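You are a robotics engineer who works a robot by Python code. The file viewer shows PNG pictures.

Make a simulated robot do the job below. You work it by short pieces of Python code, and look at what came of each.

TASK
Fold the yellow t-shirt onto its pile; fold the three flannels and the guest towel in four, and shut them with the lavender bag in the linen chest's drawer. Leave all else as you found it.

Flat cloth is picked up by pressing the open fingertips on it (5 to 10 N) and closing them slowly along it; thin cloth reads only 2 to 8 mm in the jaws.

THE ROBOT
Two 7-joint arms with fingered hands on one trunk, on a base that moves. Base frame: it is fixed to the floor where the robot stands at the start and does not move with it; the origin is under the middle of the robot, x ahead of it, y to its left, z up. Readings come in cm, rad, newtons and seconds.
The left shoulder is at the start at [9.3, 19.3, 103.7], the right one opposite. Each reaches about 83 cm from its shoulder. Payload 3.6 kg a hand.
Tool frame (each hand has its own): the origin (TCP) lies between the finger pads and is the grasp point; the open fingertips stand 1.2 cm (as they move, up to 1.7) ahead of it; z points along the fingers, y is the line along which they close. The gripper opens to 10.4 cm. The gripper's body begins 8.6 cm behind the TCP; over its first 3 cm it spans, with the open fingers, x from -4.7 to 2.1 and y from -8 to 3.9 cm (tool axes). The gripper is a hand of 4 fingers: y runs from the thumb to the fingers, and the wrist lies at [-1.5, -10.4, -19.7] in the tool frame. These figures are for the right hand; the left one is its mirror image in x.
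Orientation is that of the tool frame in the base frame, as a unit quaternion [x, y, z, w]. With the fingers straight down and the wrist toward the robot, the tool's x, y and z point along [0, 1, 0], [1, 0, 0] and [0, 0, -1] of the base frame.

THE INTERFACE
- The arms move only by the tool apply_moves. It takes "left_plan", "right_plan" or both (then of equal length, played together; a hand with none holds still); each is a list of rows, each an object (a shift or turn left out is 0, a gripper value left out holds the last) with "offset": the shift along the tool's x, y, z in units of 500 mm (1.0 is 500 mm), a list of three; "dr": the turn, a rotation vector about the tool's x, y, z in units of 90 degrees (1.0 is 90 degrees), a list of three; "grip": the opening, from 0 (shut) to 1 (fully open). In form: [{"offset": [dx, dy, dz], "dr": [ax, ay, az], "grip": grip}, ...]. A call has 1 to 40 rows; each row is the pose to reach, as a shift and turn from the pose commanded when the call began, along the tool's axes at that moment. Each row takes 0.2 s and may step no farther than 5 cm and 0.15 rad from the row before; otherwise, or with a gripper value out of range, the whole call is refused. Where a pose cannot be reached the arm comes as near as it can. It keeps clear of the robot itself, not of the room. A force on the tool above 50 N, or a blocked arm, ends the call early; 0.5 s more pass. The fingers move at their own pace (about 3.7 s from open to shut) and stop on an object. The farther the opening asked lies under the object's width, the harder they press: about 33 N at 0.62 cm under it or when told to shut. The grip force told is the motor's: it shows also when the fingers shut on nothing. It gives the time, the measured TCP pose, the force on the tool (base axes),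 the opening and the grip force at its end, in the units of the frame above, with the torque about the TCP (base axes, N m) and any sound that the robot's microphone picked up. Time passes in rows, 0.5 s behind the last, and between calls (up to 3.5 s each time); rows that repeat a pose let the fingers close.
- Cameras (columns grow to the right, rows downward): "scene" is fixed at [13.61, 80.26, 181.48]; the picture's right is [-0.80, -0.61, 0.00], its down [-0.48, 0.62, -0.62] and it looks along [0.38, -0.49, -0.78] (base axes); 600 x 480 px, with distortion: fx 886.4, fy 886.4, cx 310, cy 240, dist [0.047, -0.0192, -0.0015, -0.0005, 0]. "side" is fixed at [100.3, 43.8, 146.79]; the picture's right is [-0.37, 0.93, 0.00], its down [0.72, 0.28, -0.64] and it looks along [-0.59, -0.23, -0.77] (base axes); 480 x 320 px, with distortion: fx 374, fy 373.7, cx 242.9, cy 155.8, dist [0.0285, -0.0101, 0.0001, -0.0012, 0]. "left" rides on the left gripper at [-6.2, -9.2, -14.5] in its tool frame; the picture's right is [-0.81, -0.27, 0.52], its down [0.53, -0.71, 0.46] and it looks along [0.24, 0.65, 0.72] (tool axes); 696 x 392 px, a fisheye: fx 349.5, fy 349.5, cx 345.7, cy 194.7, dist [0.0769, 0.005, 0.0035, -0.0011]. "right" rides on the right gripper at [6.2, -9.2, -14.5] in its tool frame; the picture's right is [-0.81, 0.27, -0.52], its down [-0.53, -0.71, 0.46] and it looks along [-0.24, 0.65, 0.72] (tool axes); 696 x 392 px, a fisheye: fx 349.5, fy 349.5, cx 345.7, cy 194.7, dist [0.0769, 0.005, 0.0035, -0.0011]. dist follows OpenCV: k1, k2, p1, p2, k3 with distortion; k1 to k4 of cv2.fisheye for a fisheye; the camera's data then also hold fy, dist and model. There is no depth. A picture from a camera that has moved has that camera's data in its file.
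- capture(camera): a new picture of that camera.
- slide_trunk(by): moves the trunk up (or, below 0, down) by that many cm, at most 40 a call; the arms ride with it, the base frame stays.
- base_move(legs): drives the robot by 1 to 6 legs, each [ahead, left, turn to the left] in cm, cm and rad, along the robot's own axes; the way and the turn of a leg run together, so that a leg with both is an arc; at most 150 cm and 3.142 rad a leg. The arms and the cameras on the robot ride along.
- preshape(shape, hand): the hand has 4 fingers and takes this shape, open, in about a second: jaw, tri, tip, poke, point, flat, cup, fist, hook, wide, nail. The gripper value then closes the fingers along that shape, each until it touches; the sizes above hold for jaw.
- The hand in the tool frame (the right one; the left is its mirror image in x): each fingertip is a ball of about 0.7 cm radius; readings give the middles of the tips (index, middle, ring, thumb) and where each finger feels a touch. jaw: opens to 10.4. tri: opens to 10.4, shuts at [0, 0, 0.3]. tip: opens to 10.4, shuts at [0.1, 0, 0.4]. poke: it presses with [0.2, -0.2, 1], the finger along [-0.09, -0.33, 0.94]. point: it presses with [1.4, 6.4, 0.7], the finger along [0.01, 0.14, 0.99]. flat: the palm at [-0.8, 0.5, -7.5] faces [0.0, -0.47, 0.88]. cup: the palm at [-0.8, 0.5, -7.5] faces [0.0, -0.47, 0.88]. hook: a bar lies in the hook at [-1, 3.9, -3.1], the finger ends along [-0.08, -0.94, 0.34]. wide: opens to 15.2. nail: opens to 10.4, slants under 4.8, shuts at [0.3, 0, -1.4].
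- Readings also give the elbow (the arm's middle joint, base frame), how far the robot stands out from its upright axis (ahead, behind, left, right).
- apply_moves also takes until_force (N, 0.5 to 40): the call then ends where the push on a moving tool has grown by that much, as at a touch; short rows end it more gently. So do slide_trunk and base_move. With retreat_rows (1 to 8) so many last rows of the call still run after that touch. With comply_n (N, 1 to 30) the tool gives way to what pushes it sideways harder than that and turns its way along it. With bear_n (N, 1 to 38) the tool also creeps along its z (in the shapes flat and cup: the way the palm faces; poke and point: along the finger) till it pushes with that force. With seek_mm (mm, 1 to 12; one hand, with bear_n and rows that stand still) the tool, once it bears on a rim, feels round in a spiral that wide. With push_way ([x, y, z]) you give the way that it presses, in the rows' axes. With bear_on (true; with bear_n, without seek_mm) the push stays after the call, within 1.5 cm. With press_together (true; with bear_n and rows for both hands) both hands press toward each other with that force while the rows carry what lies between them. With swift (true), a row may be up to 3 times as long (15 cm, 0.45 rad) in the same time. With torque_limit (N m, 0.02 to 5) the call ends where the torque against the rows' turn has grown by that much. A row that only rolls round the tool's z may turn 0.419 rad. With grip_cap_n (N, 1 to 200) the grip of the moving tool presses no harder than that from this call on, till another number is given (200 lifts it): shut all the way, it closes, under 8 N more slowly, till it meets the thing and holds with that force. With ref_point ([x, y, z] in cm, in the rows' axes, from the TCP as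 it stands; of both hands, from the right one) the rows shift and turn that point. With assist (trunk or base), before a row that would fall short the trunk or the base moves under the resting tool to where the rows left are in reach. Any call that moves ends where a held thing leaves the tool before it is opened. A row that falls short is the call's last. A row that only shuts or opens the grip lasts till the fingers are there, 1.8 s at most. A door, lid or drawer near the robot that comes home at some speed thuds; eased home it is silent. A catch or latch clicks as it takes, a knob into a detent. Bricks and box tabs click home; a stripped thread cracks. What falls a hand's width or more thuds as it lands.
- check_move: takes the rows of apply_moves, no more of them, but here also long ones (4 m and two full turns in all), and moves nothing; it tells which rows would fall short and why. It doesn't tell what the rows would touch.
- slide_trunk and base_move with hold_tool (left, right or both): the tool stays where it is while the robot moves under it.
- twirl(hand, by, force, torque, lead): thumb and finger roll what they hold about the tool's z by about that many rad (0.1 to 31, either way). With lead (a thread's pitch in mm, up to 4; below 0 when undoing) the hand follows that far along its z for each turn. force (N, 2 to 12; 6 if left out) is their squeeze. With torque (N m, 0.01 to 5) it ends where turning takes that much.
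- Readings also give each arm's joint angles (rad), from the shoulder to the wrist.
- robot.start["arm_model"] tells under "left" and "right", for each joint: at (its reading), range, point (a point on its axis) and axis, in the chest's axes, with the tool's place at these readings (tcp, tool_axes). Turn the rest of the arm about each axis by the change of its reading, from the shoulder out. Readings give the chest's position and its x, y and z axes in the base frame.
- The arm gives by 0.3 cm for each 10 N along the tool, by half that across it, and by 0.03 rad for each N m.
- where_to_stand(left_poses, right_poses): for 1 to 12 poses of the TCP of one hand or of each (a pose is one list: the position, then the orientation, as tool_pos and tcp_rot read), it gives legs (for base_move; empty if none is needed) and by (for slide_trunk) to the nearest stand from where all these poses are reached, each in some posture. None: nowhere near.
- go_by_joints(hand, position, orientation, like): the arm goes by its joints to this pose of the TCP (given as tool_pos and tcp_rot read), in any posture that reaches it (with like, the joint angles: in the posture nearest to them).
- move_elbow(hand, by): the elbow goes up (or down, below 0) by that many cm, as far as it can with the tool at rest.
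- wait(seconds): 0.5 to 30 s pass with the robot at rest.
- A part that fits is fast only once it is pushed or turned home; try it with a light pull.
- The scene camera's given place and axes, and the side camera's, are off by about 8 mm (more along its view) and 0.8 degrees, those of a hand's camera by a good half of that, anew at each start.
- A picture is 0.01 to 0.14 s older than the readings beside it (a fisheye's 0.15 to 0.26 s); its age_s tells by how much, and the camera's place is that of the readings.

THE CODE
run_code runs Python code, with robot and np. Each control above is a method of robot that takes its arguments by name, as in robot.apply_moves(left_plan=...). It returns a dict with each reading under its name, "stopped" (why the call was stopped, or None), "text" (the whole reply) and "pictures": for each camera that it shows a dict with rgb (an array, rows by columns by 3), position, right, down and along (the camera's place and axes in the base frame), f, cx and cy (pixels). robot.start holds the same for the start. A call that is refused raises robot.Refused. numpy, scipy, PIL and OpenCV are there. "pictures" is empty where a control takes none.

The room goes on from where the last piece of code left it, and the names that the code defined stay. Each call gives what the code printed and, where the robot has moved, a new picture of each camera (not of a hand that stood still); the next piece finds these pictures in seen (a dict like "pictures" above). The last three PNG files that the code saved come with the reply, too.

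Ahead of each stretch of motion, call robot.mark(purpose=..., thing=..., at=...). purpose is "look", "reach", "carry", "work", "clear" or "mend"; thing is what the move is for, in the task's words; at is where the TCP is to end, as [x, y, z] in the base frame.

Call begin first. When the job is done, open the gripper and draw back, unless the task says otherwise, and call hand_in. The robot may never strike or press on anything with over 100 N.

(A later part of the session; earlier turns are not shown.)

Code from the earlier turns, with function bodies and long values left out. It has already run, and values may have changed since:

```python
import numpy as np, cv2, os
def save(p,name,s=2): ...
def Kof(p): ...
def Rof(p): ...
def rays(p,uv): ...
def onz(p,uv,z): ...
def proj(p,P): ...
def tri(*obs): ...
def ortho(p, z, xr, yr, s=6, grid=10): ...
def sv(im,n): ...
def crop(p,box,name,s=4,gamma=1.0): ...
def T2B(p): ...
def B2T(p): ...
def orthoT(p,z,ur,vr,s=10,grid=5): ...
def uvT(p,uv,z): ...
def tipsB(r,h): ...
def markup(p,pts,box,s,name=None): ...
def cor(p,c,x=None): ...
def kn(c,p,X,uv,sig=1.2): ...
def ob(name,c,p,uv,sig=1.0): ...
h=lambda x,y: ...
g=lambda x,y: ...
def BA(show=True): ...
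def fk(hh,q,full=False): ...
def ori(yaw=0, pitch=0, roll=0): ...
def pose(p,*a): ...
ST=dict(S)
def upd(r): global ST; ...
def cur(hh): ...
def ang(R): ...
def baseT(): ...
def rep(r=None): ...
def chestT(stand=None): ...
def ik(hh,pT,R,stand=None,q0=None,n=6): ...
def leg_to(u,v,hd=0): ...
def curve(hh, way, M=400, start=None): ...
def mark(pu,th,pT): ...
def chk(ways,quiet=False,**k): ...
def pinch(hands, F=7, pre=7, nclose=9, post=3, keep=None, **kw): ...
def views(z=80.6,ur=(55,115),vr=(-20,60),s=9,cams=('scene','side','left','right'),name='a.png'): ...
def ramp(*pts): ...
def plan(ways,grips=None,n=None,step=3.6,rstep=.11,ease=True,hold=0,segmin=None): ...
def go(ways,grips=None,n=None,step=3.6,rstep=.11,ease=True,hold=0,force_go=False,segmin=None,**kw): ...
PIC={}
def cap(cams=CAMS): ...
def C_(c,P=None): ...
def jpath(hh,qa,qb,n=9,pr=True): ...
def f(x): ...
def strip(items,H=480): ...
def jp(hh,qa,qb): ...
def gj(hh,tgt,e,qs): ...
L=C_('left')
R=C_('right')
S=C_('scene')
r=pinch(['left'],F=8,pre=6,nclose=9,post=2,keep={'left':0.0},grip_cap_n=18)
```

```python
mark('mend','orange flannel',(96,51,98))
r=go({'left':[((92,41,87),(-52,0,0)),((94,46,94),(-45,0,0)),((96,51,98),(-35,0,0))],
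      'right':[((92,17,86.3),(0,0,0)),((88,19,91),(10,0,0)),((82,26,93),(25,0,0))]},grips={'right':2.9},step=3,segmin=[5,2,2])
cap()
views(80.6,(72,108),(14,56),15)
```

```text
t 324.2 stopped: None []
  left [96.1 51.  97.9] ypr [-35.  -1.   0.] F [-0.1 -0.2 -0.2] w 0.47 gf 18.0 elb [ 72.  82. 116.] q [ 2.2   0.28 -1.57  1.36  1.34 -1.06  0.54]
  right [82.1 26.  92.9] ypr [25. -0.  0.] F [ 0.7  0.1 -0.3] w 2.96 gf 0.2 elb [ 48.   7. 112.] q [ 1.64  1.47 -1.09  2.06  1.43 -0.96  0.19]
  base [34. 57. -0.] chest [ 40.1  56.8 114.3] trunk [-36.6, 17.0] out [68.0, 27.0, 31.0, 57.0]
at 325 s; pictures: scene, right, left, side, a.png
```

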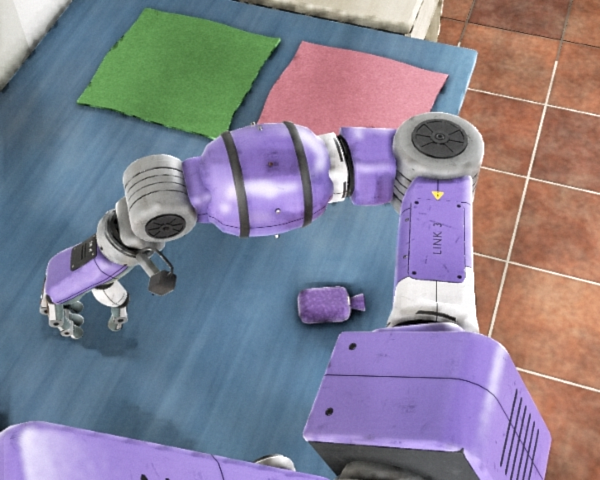

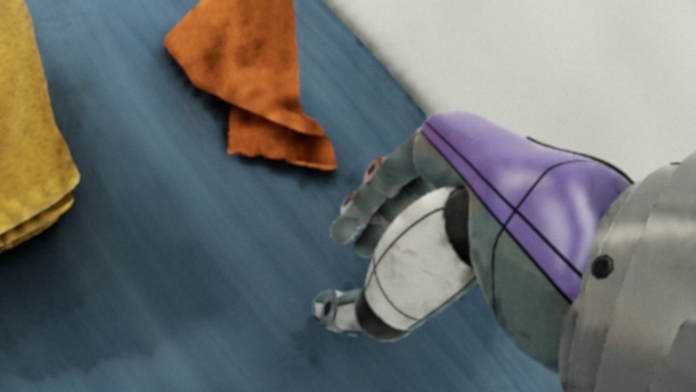

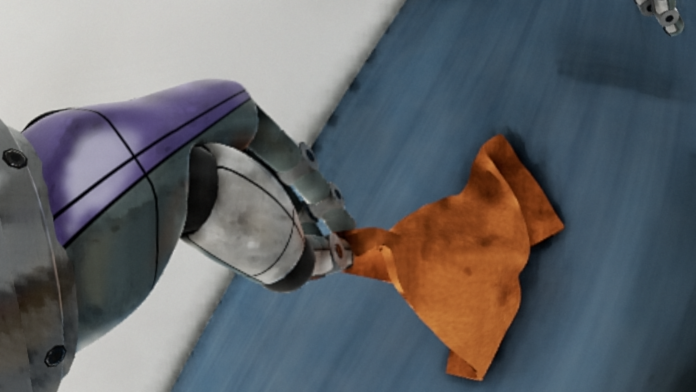

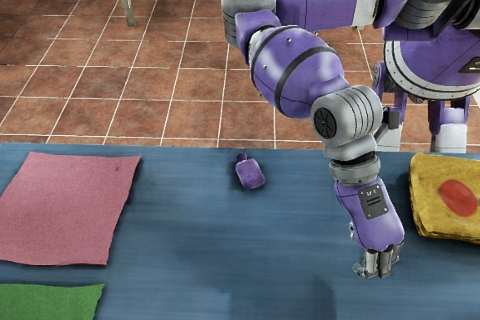

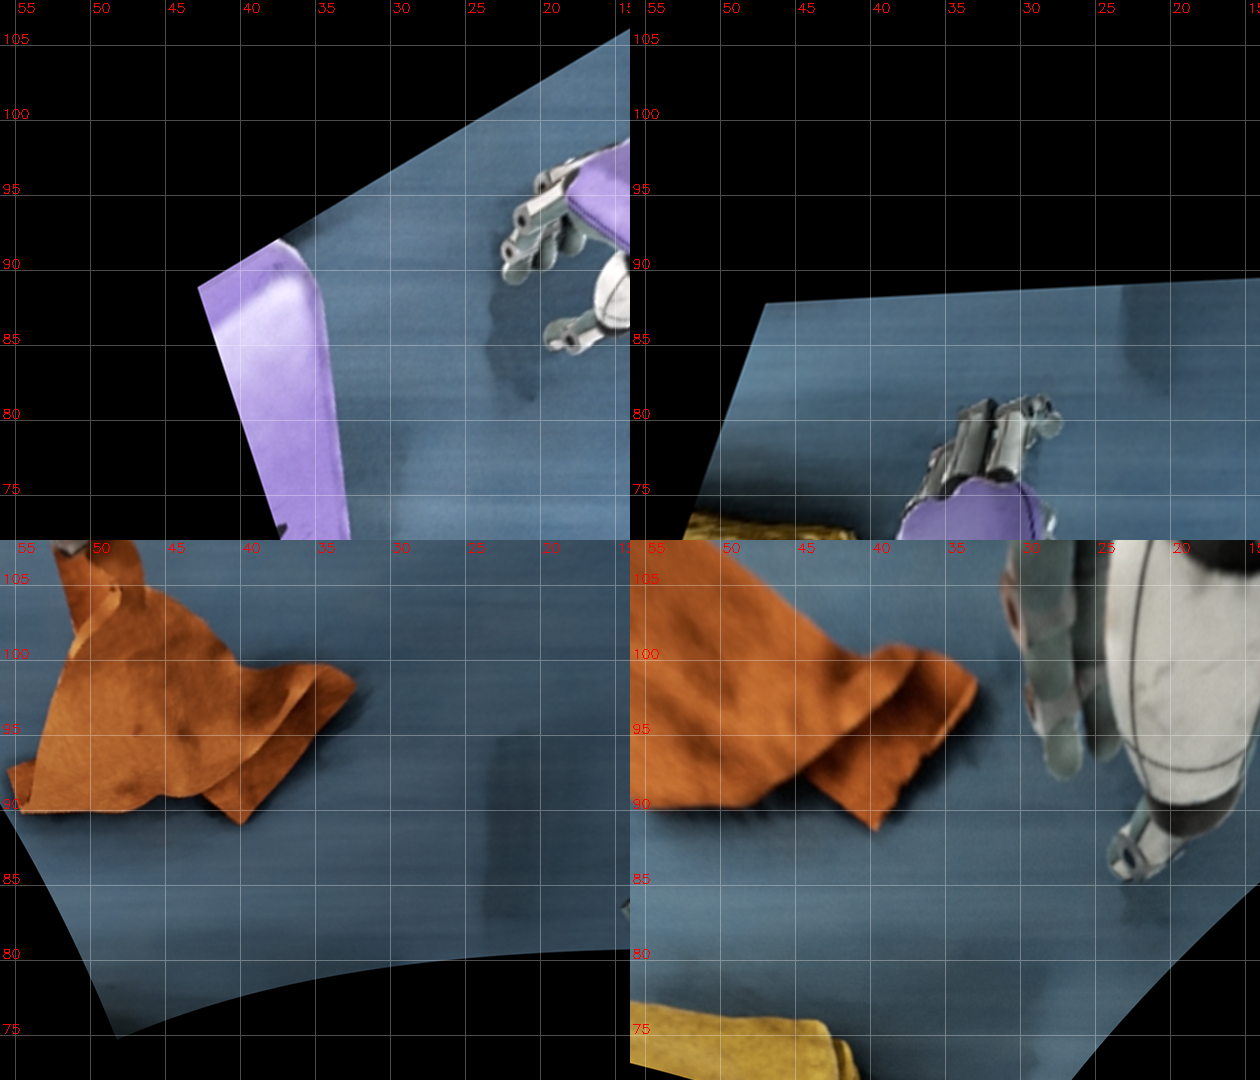

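```python
mark('mend','orange flannel',(102,70,92))
r=go({'left':[((101,56,102.5),(-35,0,0)),((103,63,99),(-40,0,0)),((102,70,92),(-45,0,0))],
      'right':[((83,32,95),(30,0,0)),((85,38,95),(35,0,0)),((86,43,94),(40,0,0))]},step=3)
cap()
views(80.6,(76,112),(34,76),15,cams=('left','right'))
```

```text
t 327.3 stopped: None []
  left [102.1  70.   92.1] ypr [-45.   0.   0.] F [ 0.2 -0.3  0.1] w 0.47 gf 18.0 elb [ 69.  91. 111.] q [ 2.    0.57 -1.41  1.12  1.62 -1.   -0.3 ]
  right [86. 43. 94.] ypr [40. -0. -0.] F [ 0.6 -0.  -0.3] w 2.96 gf 0.0 elb [ 61.  13. 108.] q [ 1.8   0.98 -1.18  2.01  1.28 -1.15  0.32]
  base [34. 57. -0.] chest [ 40.1  56.8 114.3] trunk [-36.6, 17.0] out [74.0, 27.0, 41.0, 51.0]
at 327 s; pictures: scene, right, left, side, a.png
```

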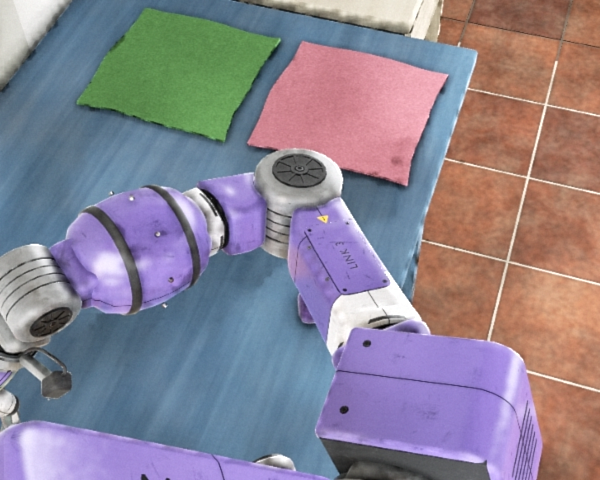

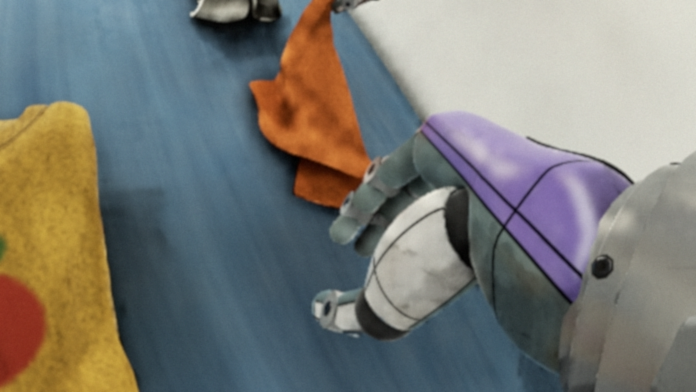

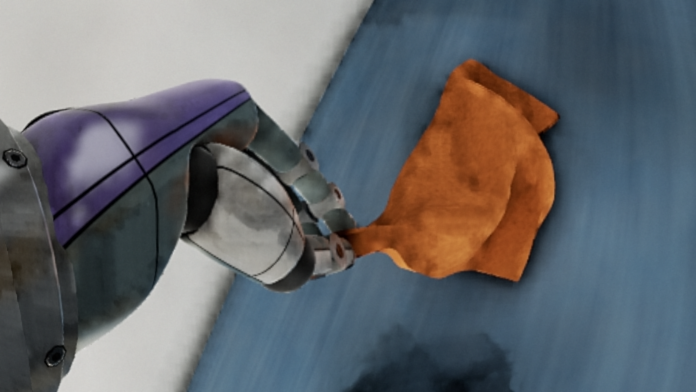

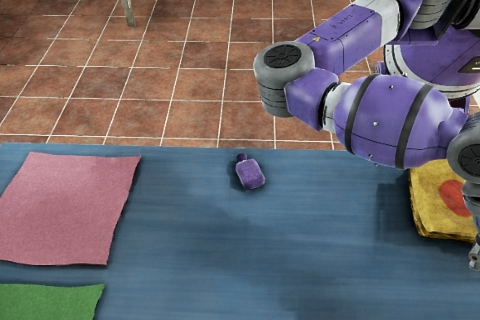

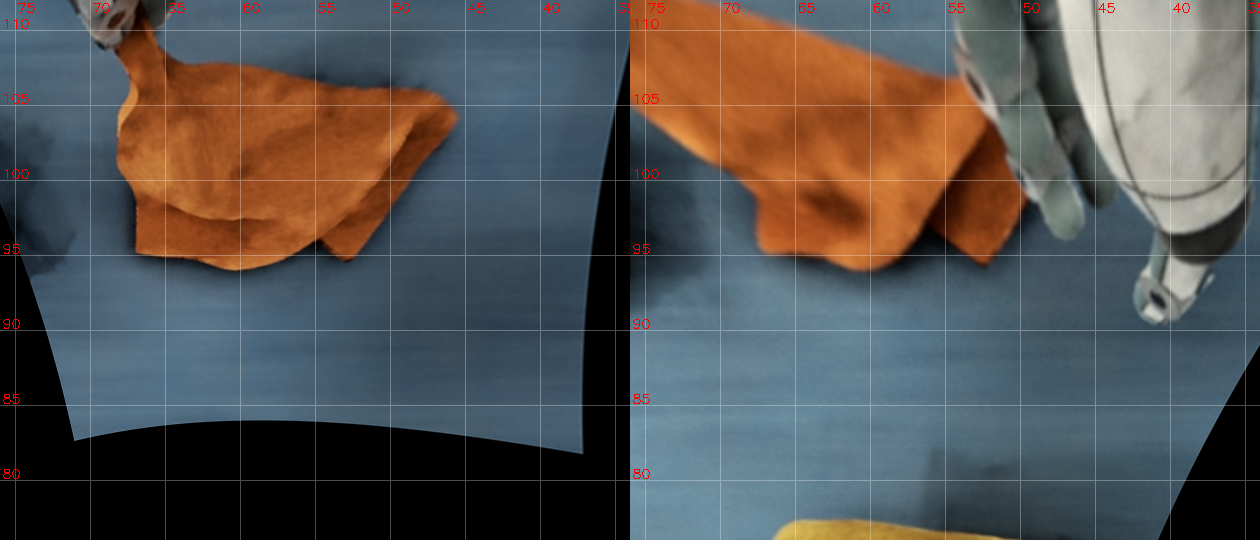

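```python
crop(PIC['left'],(320,40,590,310),'l.png',4.2,0.75)
crop(PIC['right'],(220,0,400,220),'r.png',5,0.75)
```

```text
at 327 s; pictures: l.png, r.png
```

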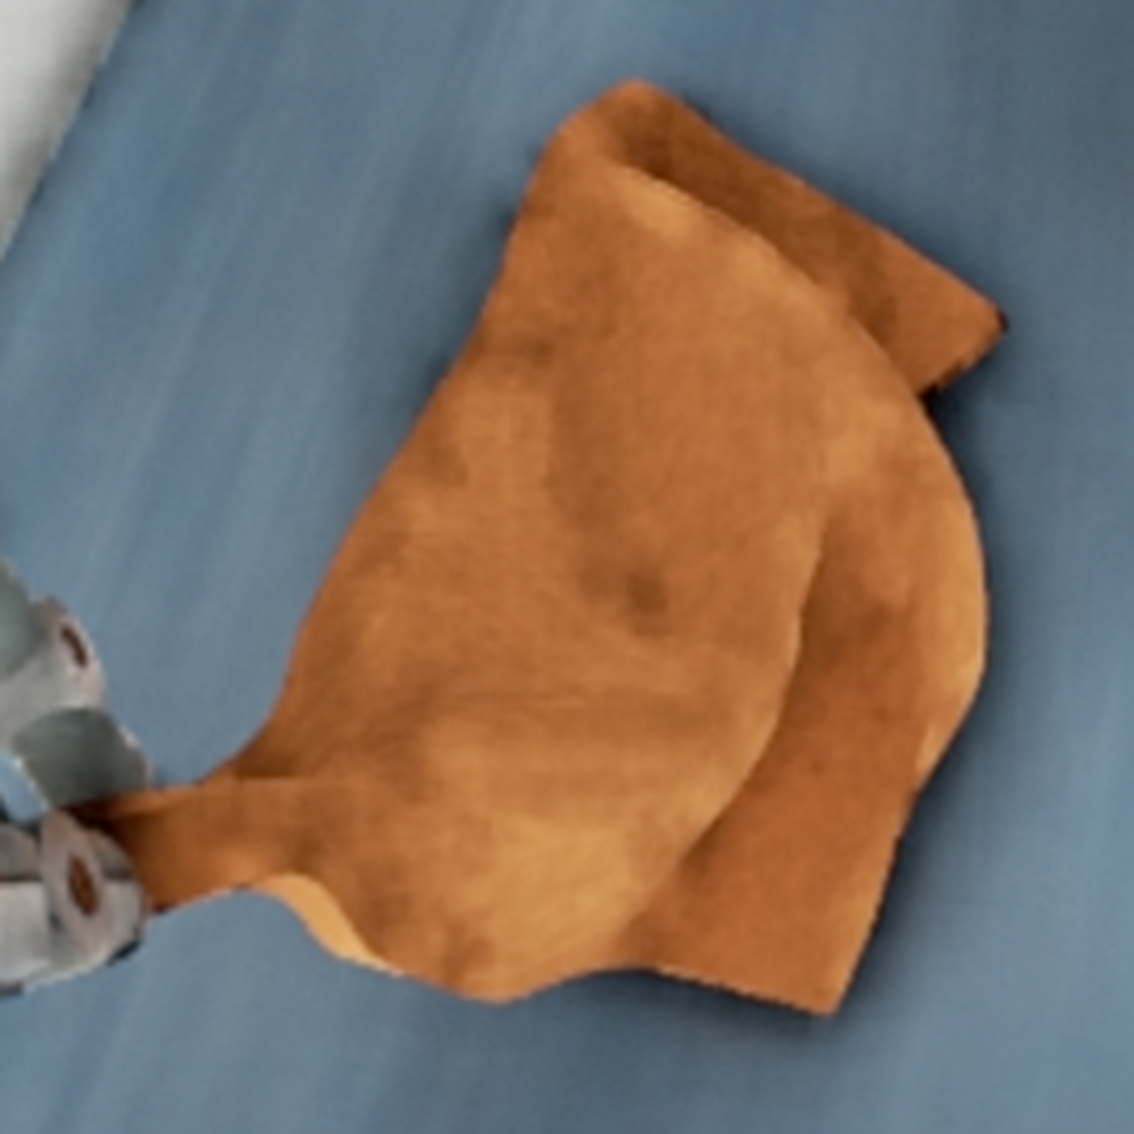

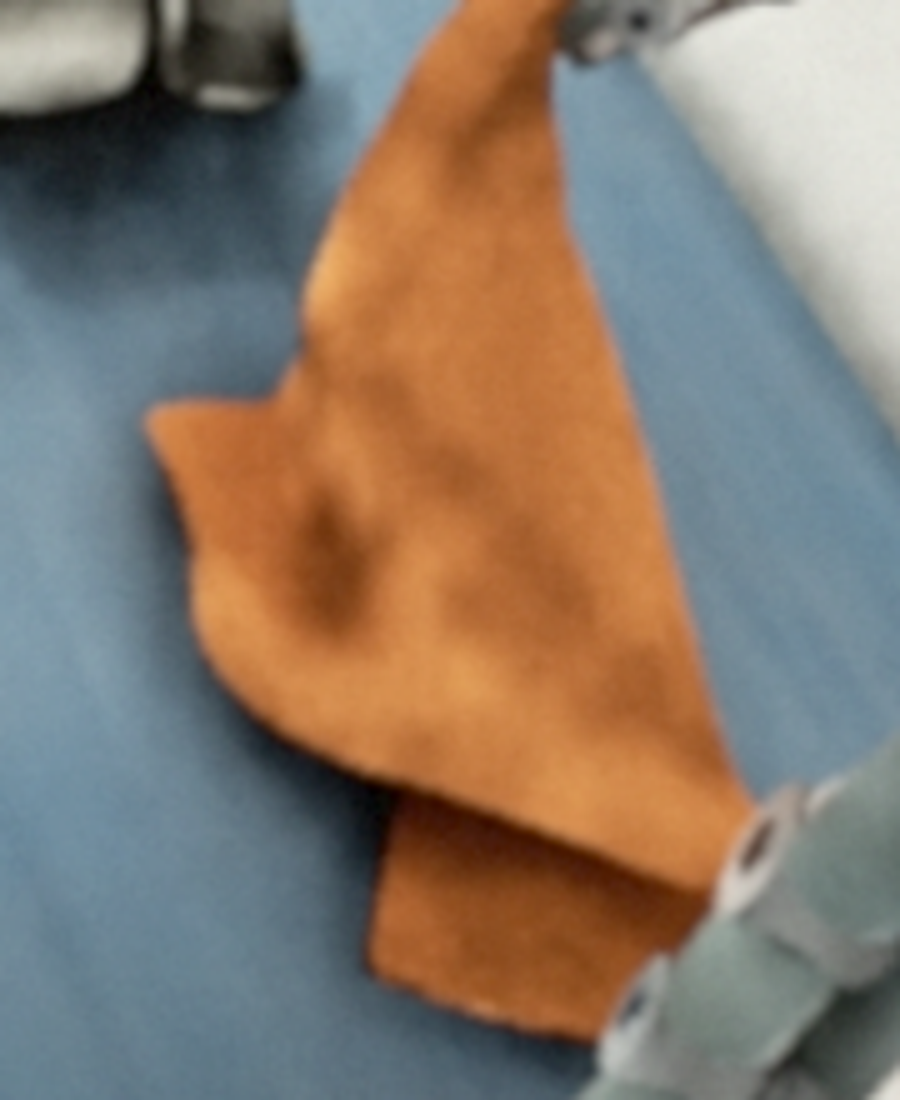

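```python
mark('mend','orange flannel',(94,64,117))
W={'left':[((100,66,104),(-40,12,0)),((94,64,117),(-30,30,0))],
      'right':[((86,41,96),(42,0,0)),((86,39,98),(45,5,0))]}
r=go(W,step=3.5)
cap()
sv(np.vstack([strip([(PIC['left'],(0,0,696,392))],588),strip([(PIC['right'],(0,0,696,392))],588)]),'b.png')
```

```text
t 329.8 stopped: None []
  left [ 94.   64.  116.9] ypr [-30.  30.  -0.] F [ 0.4 -0.1 -0.5] w 0.36 gf 17.4 elb [ 64.  98. 118.] q [ 2.3   0.84 -1.3   1.89  1.16 -0.94  0.7 ]
  right [86.1 39.  98. ] ypr [45.  5.  0.] F [ 0.5  0.2 -0.1] w 2.96 gf 0.1 elb [ 57.  11. 110.] q [ 1.8   1.12 -1.08  1.99  1.51 -1.08  0.04]
  base [34. 57. -0.] chest [ 40.2  56.8 114.2] trunk [-36.6, 17.0] out [64.0, 27.0, 48.0, 54.0]
at 331 s; pictures: scene, right, left, side, b.png
```

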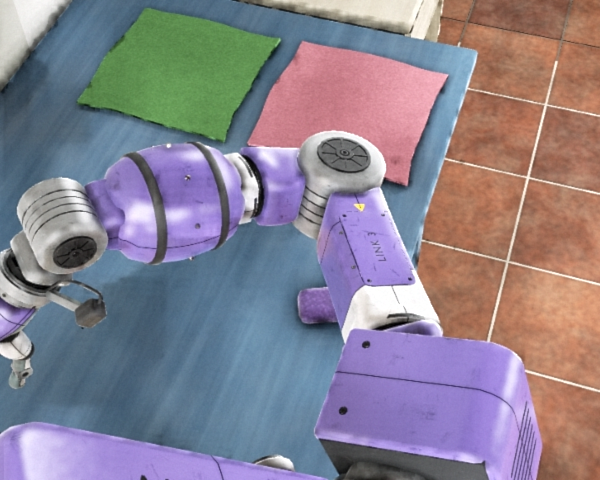

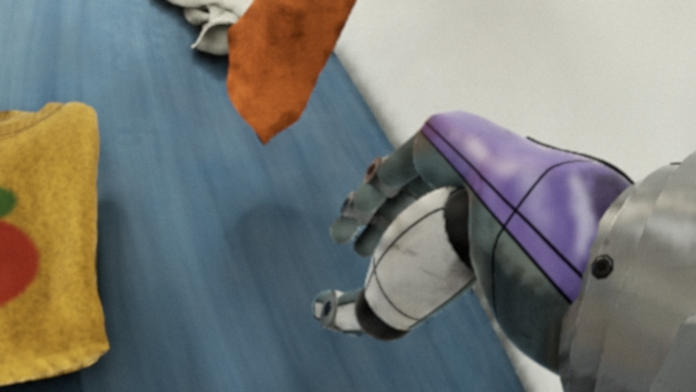

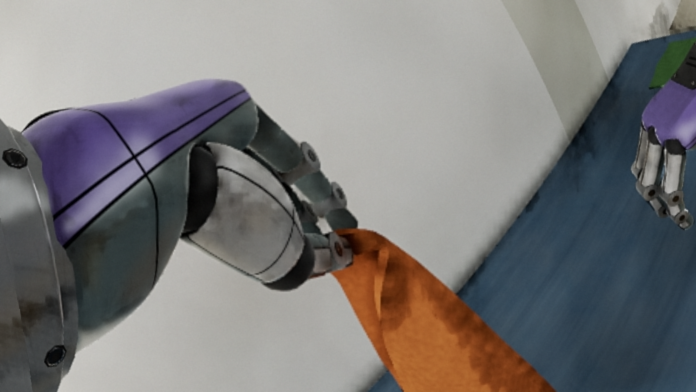

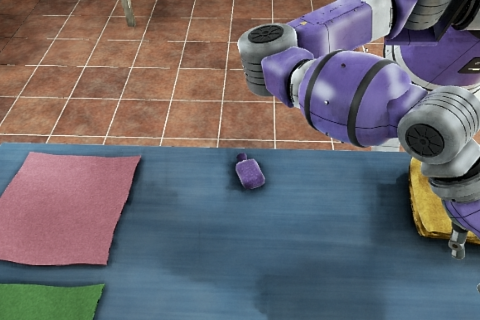

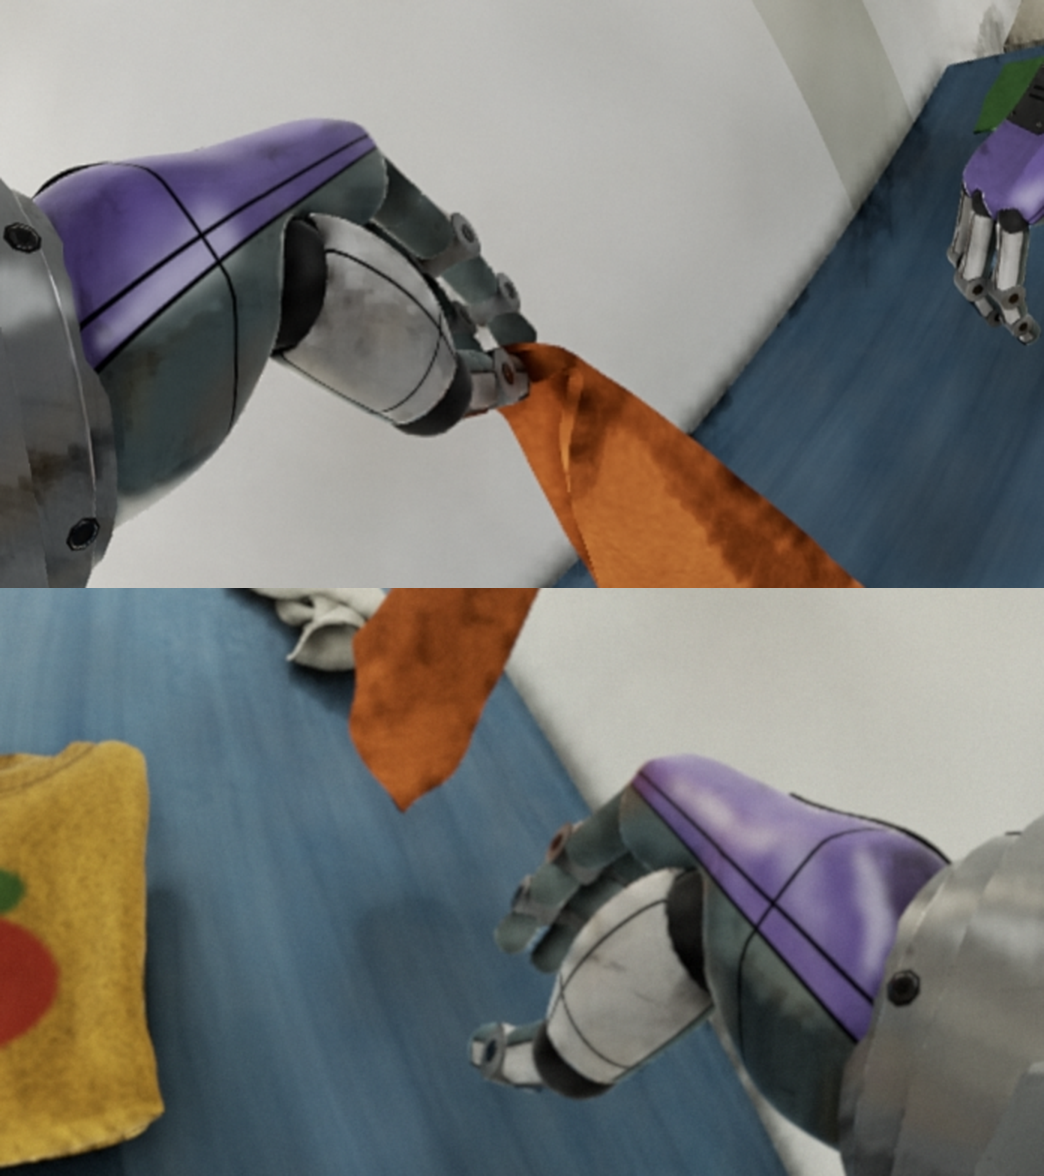

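```python
mark('mend','orange flannel',(80,8,84))
r=robot.base_move(legs=[leg_to(34,36,0)]);rep(r)
W={'left':[((92.5,32,111),(-35,22,0)),((88,19,98),(-48,8,0)),((80,8,84.5),(-60,0,0))],
   'right':[((88,2,99),(35,3,0)),((91,-10,99),(28,0,0)),((92,-16,98),(25,0,0))]}
chk(W)
cap()
```

```text
t 333.9 stopped: None []
  left [ 94.1  43.1 117. ] ypr [-30.  30.  -0.] F [ 0.2 -0.3 -0.2] w 0.36 gf 18.1 elb [ 64.  77. 118.] q [ 2.3   0.84 -1.3   1.89  1.17 -0.94  0.69]
  right [86.1 18.  98. ] ypr [45.  5.  0.] F [ 0.3  0.1 -0.1] w 2.96 gf 0.0 elb [ 57. -10. 110.] q [ 1.8   1.12 -1.08  1.98  1.51 -1.08  0.04]
  base [34.  36.2  0.2] chest [ 40.2  35.9 114.2] trunk [-36.5, 17.1] out [64.0, 27.0, 48.0, 54.0]
18 rows: ['every row is in reach']
at 335 s; pictures: scene, right, left, side
```

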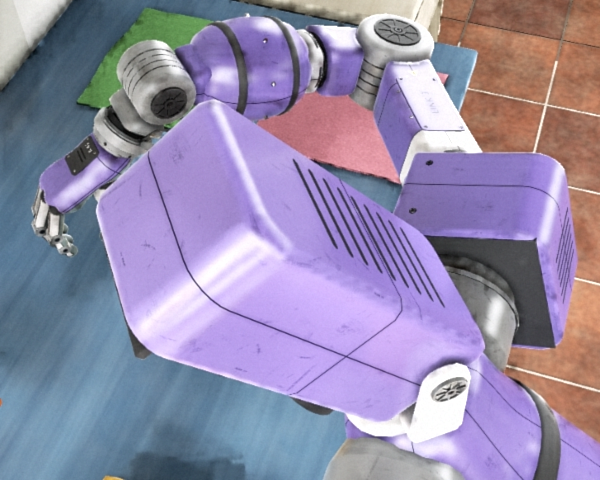

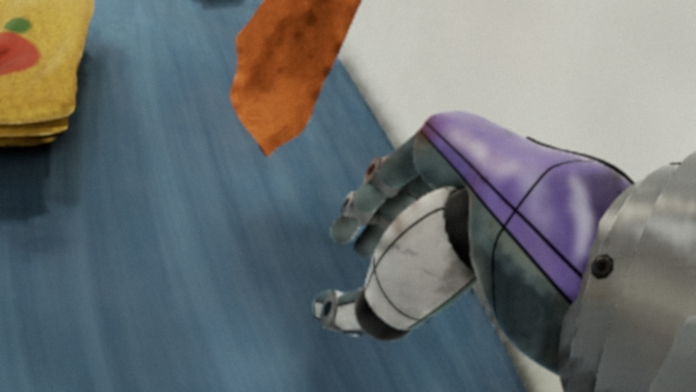

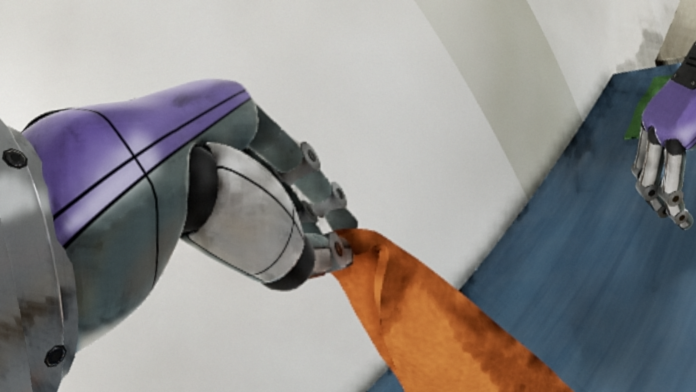

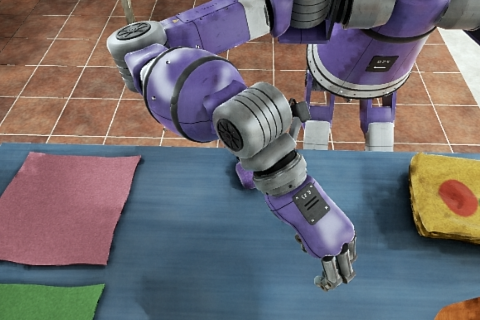

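```python
r=go(W,step=2.8)
cap()
views(80.6,(64,114),(-4,52),11)
```

```text
t 343.4 stopped: None []
  left [79.9  8.  84.5] ypr [-60.  -0.   0.] F [0.2 0.  0. ] w 0.34 gf 17.8 elb [ 71.  46. 107.] q [ 1.91 -0.2  -1.63  1.29  1.04 -0.93  0.58]
  right [ 92. -16.  98.] ypr [25. -0.  0.] F [0.6 0.1 0. ] w 2.96 gf 0.0 elb [ 57. -11. 111.] q [ 1.88  1.13 -0.96  0.89  1.66 -1.35 -0.74]
  base [34.  36.2  0.2] chest [ 40.2  36.  114.1] trunk [-36.5, 17.1] out [64.0, 27.0, 26.0, 64.0]
at 344 s; pictures: scene, right, left, side, a.png
```

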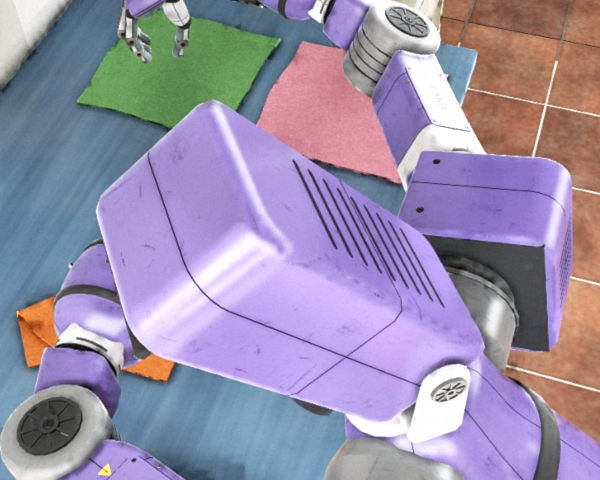

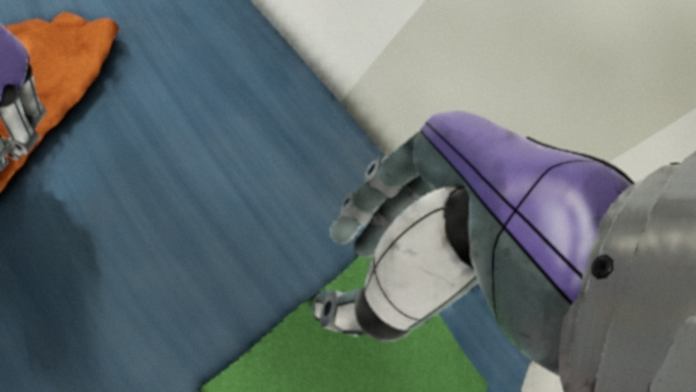

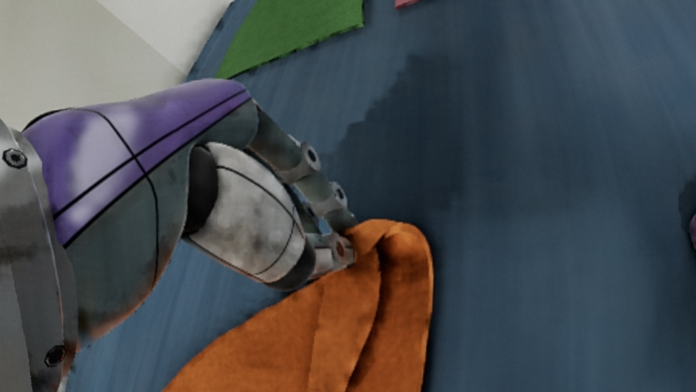

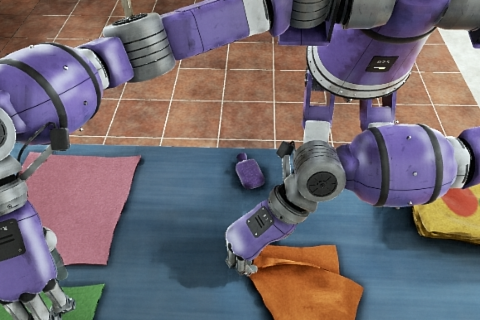

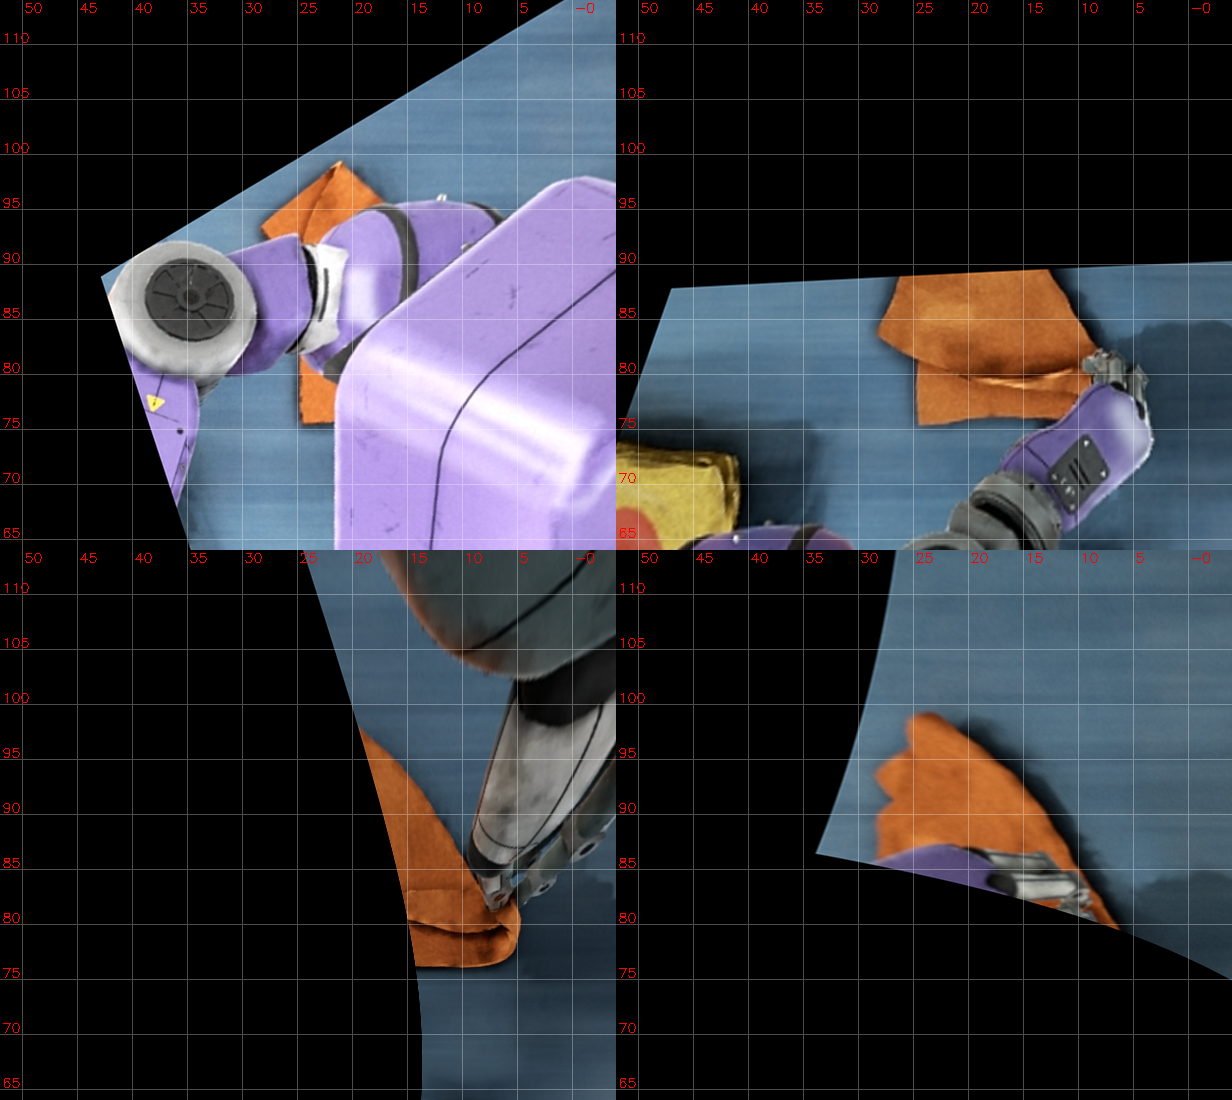

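```python
mark('mend','orange flannel',(77,25,92))
W={'left':[((79.5,6.5,84.0),(-60,0,0)),((79,9,90),(-55,0,0)),((78,26,93),(-35,0,0))],
   'right':[((91,-15,98),(25,0,0)),((88,-11,97),(27,0,0)),((82,0,94),(30,0,0))]}
r=go(W,grips={'left':2.9},segmin=[6,2,2])
cap()
views(80.6,(64,108),(-6,38),14)
```

```text
t 347.5 stopped: None []
  left [78.  26.1 93. ] ypr [-35.   0.  -0.] F [-0.2 -0.   0.1] w 3.12 gf 0.0 elb [ 72.  62. 111.] q [ 2.04  0.32 -1.52  2.06  0.94 -1.35  1.18]
  right [81.9  0.  93.9] ypr [30.  0.  0.] F [0.8 0.1 0. ] w 2.96 gf 0.0 elb [ 46. -14. 113.] q [ 1.62  1.54 -1.06  1.92  1.68 -0.96 -0.18]
  base [34.  36.2  0.2] chest [ 40.2  36.  114.2] trunk [-36.5, 17.1] out [54.0, 27.0, 32.0, 56.0]
at 348 s; pictures: scene, right, left, side, a.png
```

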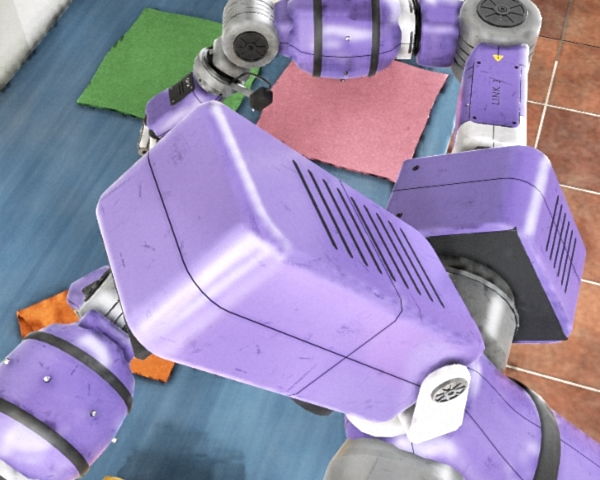

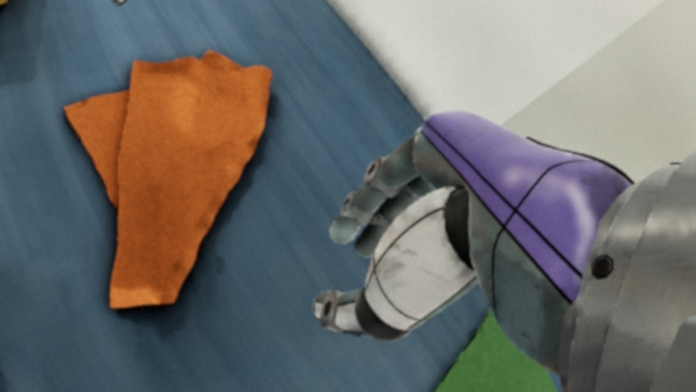

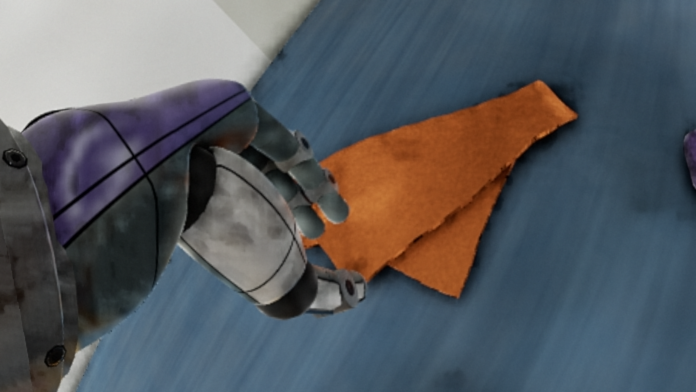

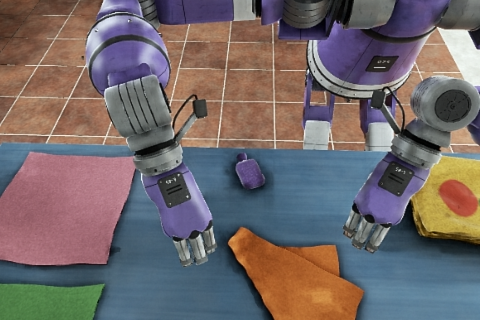

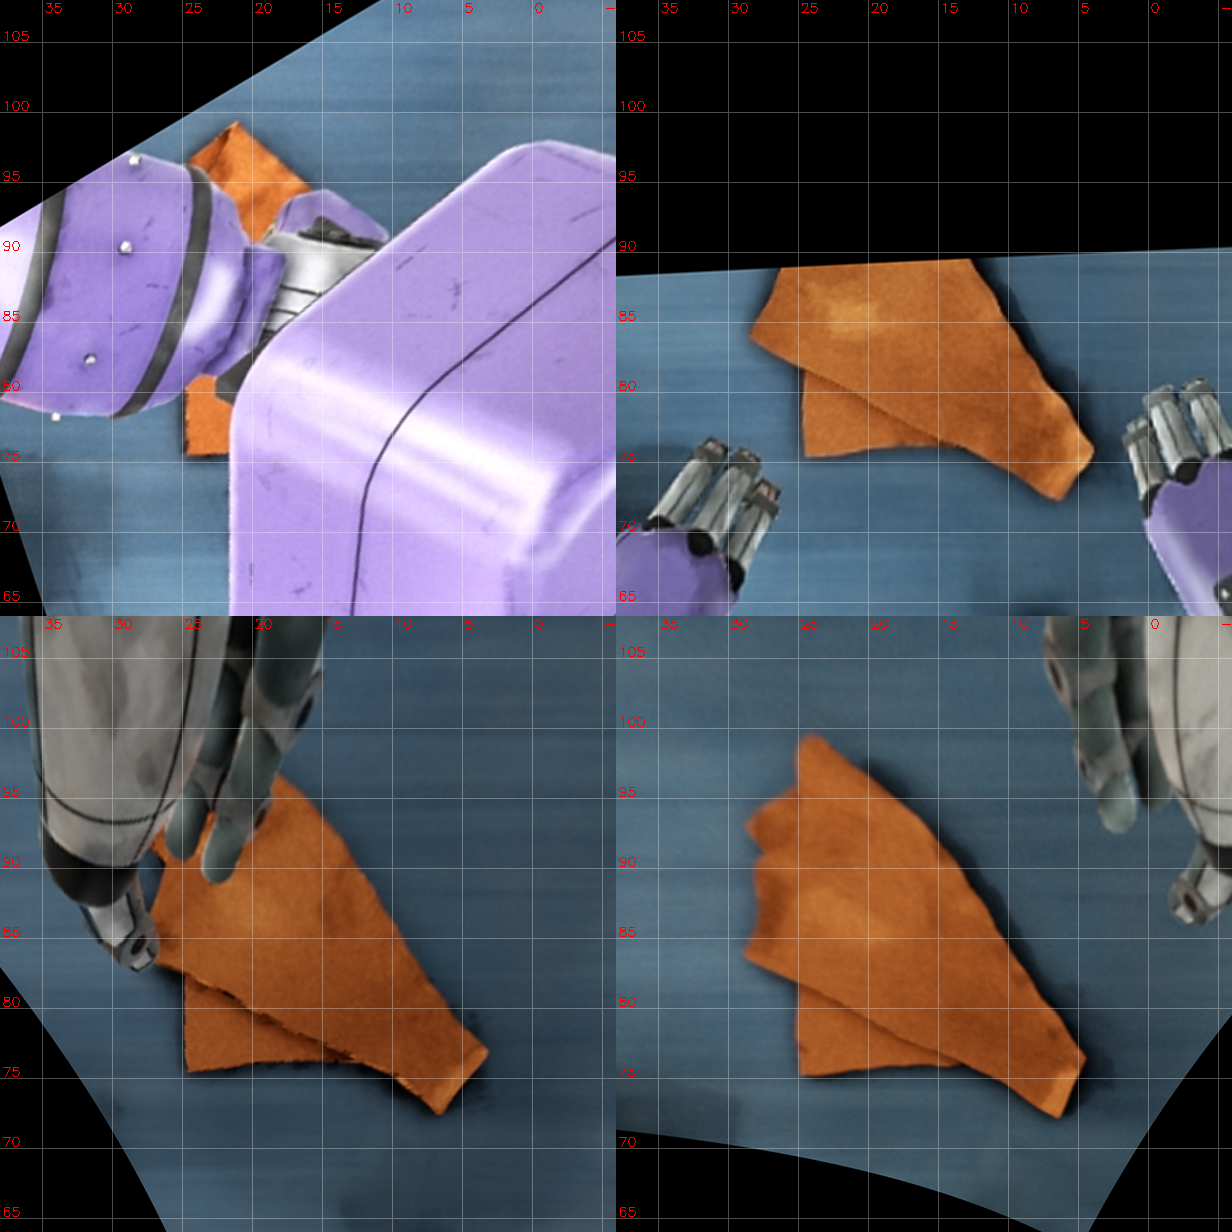

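```python
mark('mend','orange flannel',(84.6,26.0,81.4))
r=robot.base_move(legs=[leg_to(24,10,0)],hold_tool='both');rep(r)
def dirv(a): return np.array([np.cos(np.radians(a)),np.sin(np.radians(a))])
tl=np.array([84.15,27.7])+2.05*dirv(-70); tr=np.array([72.9,6.7])+2.05*dirv(30)
print(tl,tr)
W={'left':[((tl[0]-.5,tl[1],86),(-66,2,0)),((*tl,82.5),(-70,3,0))],'right':[((tr[0]+.5,tr[1]-.5,86),(30,2,0)),((*tr,82.5),(30,3,0))]}
r=go(W,grips={'left':2.6,'right':2.6})
cap()
sv(np.hstack([strip([(PIC['left'],(230,120,500,360))],600),strip([(PIC['right'],(200,120,470,360))],600)]),'b.png')
```

```text
t 353.7 stopped: None []
  left [78.  26.6 93. ] ypr [-34.   0.  -0.] F [ 0.2 -0.3 -0.1] w 3.12 gf 0.0 elb [ 50.  55. 112.] q [ 2.02  1.03 -1.49  1.94  1.32 -0.98  0.36]
  right [82.1  0.5 93.9] ypr [30.  0.  0.] F [ 0.5 -0.1 -0.2] w 2.96 gf 0.2 elb [ 56. -28. 107.] q [ 1.82  0.74 -1.18  1.8   1.11 -1.23  0.49]
  base [24.3  9.8  0.3] chest [ 30.2   9.9 114.3] trunk [-36.6, 17.0] out [64.0, 27.0, 51.0, 46.0]
[84.85114129 25.77363013] [74.67535208  7.725     ]
t 355.9 stopped: None []
  left [84.8 25.8 82.5] ypr [-70.   3.  -0.] F [ 0.3 -0.2  0.3] w 2.42 gf 0.1 elb [ 56.  48. 106.] q [ 1.77  0.72 -1.38  1.22  1.9  -0.98 -0.94]
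  right [74.6  7.7 82.4] ypr [30.  3.  0.] F [ 0.6 -0.   0.1] w 2.73 gf 0.0 elb [ 55. -26. 100.] q [ 1.56  0.66 -1.33  2.02  0.64 -1.16  0.86]
  base [24.3  9.8  0.3] chest [ 30.2   9.9 114.4] trunk [-36.6, 17.0] out [66.0, 27.0, 45.0, 43.0]
at 356 s; pictures: scene, right, left, side, b.png
```

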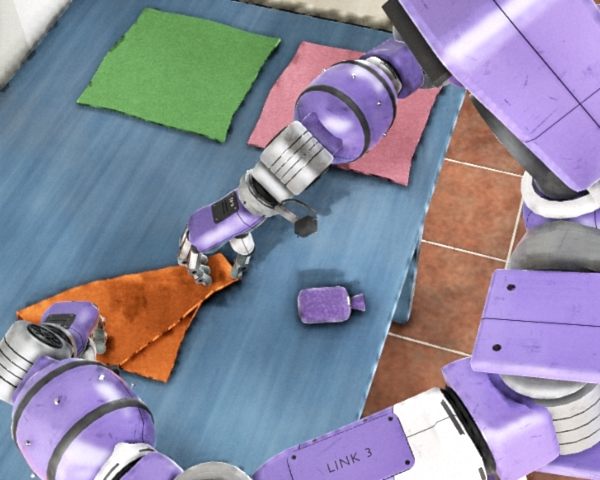

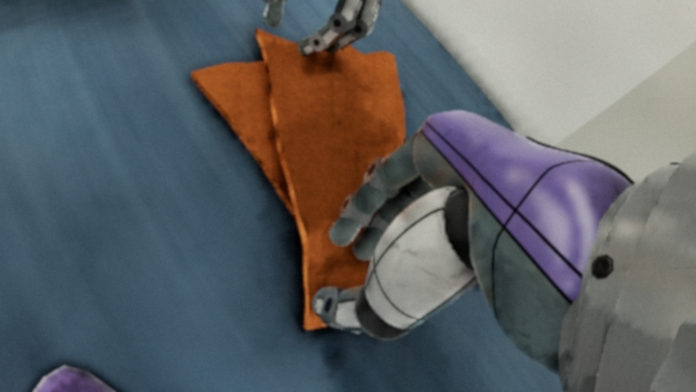

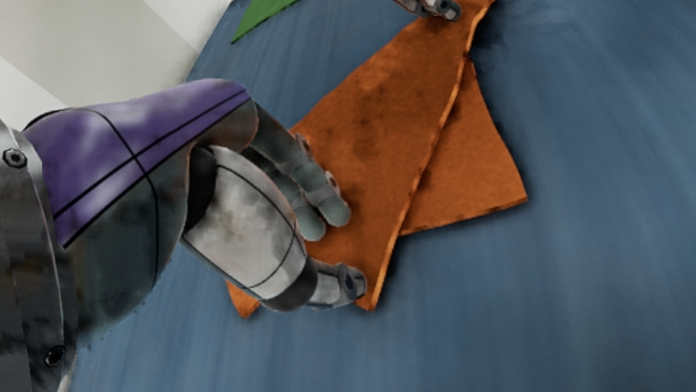

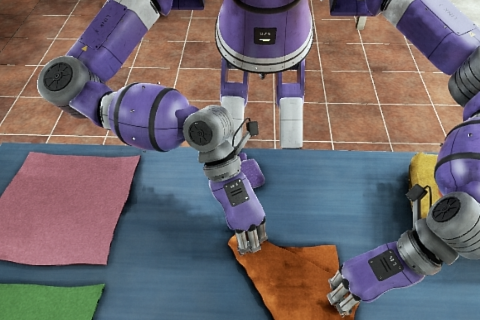

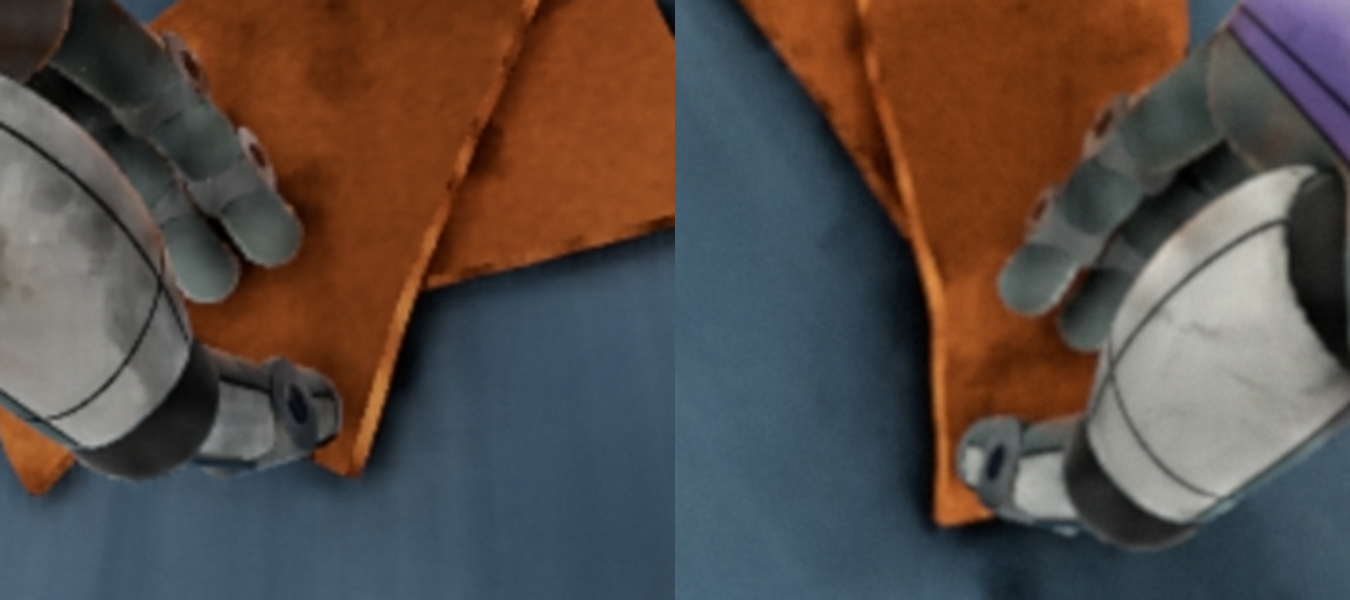

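```python
r=pinch(['left','right'],F=8,pre=7,nclose=9,post=2,keep={'left':0.4,'right':0.4},grip_cap_n=20)
for h in('left','right'): print(B2T(tipsB(r,h)).round(1))
pl_=B2T(cur('left')[0]);pr_=B2T(cur('right')[0]);print(np.linalg.norm(pl_-pr_))
if ST['left_width']>.15 and ST['right_width']>.15:
    mark('mend','orange flannel',(94,12,109))
    r=go({'left':[((86,25,88),(-66,0,0)),((91,19,100),(-55,0,0)),((94,12.2,109),(-42,5,0))],
          'right':[((76.5,7,88),(32,0,0)),((85.5,-1,100),(40,0,0)),((94,-9.2,109),(50,5,0))]},step=3)
cap()
```

```text
t 359.9 stopped: stopped in row 15 (right hand): the held thing left the tool; the commanded pose is now the measured one []
  left [85.  25.3 81.7] ypr [-70.   4.   0.] F [-1.1 -0.6  4.2] w 1.12 gf 19.8 elb [ 56.  47. 105.] q [ 1.75  0.71 -1.37  1.2   1.9  -0.96 -0.96]
  right [75.1  8.1 81.6] ypr [30.  4. -0.] F [1.  0.7 2.3] w 0.52 gf 20.1 elb [ 55. -26. 100.] q [ 1.54  0.65 -1.33  1.99  0.61 -1.14  0.85]
  base [24.3  9.8  0.3] chest [ 30.1   9.9 114.4] trunk [-36.7, 16.9] out [66.0, 27.0, 44.0, 43.0]
[[84.9 24.  81.5]
 [86.5 24.4 81.5]
 [87.9 25.4 81.8]
 [84.7 25.4 81.7]]
[[75.5  9.  81.3]
 [76.4  7.5 81.4]
 [77.2  6.1 81.6]
 [75.2  8.  81.6]]
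19.794398197469906
t 363.4 stopped: None []
  left [ 94.1  12.1 109. ] ypr [-42.   5.   0.] F [ 0.  -0.2 -0.2] w 0.36 gf 8.9 elb [ 62.  35. 120.] q [ 2.32  0.27 -1.44  0.88  1.69 -1.12 -0.13]
  right [ 94.1  -9.2 108.8] ypr [50.  5.  0.] F [ 0.4  0.1 -0.1] w 0.26 gf 0.0 elb [ 61. -21. 116.] q [ 2.17  0.47 -0.97  0.72  1.57 -1.43 -0.64]
  base [24.3  9.8  0.3] chest [ 30.2   9.9 114.1] trunk [-36.7, 16.9] out [75.0, 27.0, 32.0, 40.0]
at 364 s; pictures: scene, right, left, side
```

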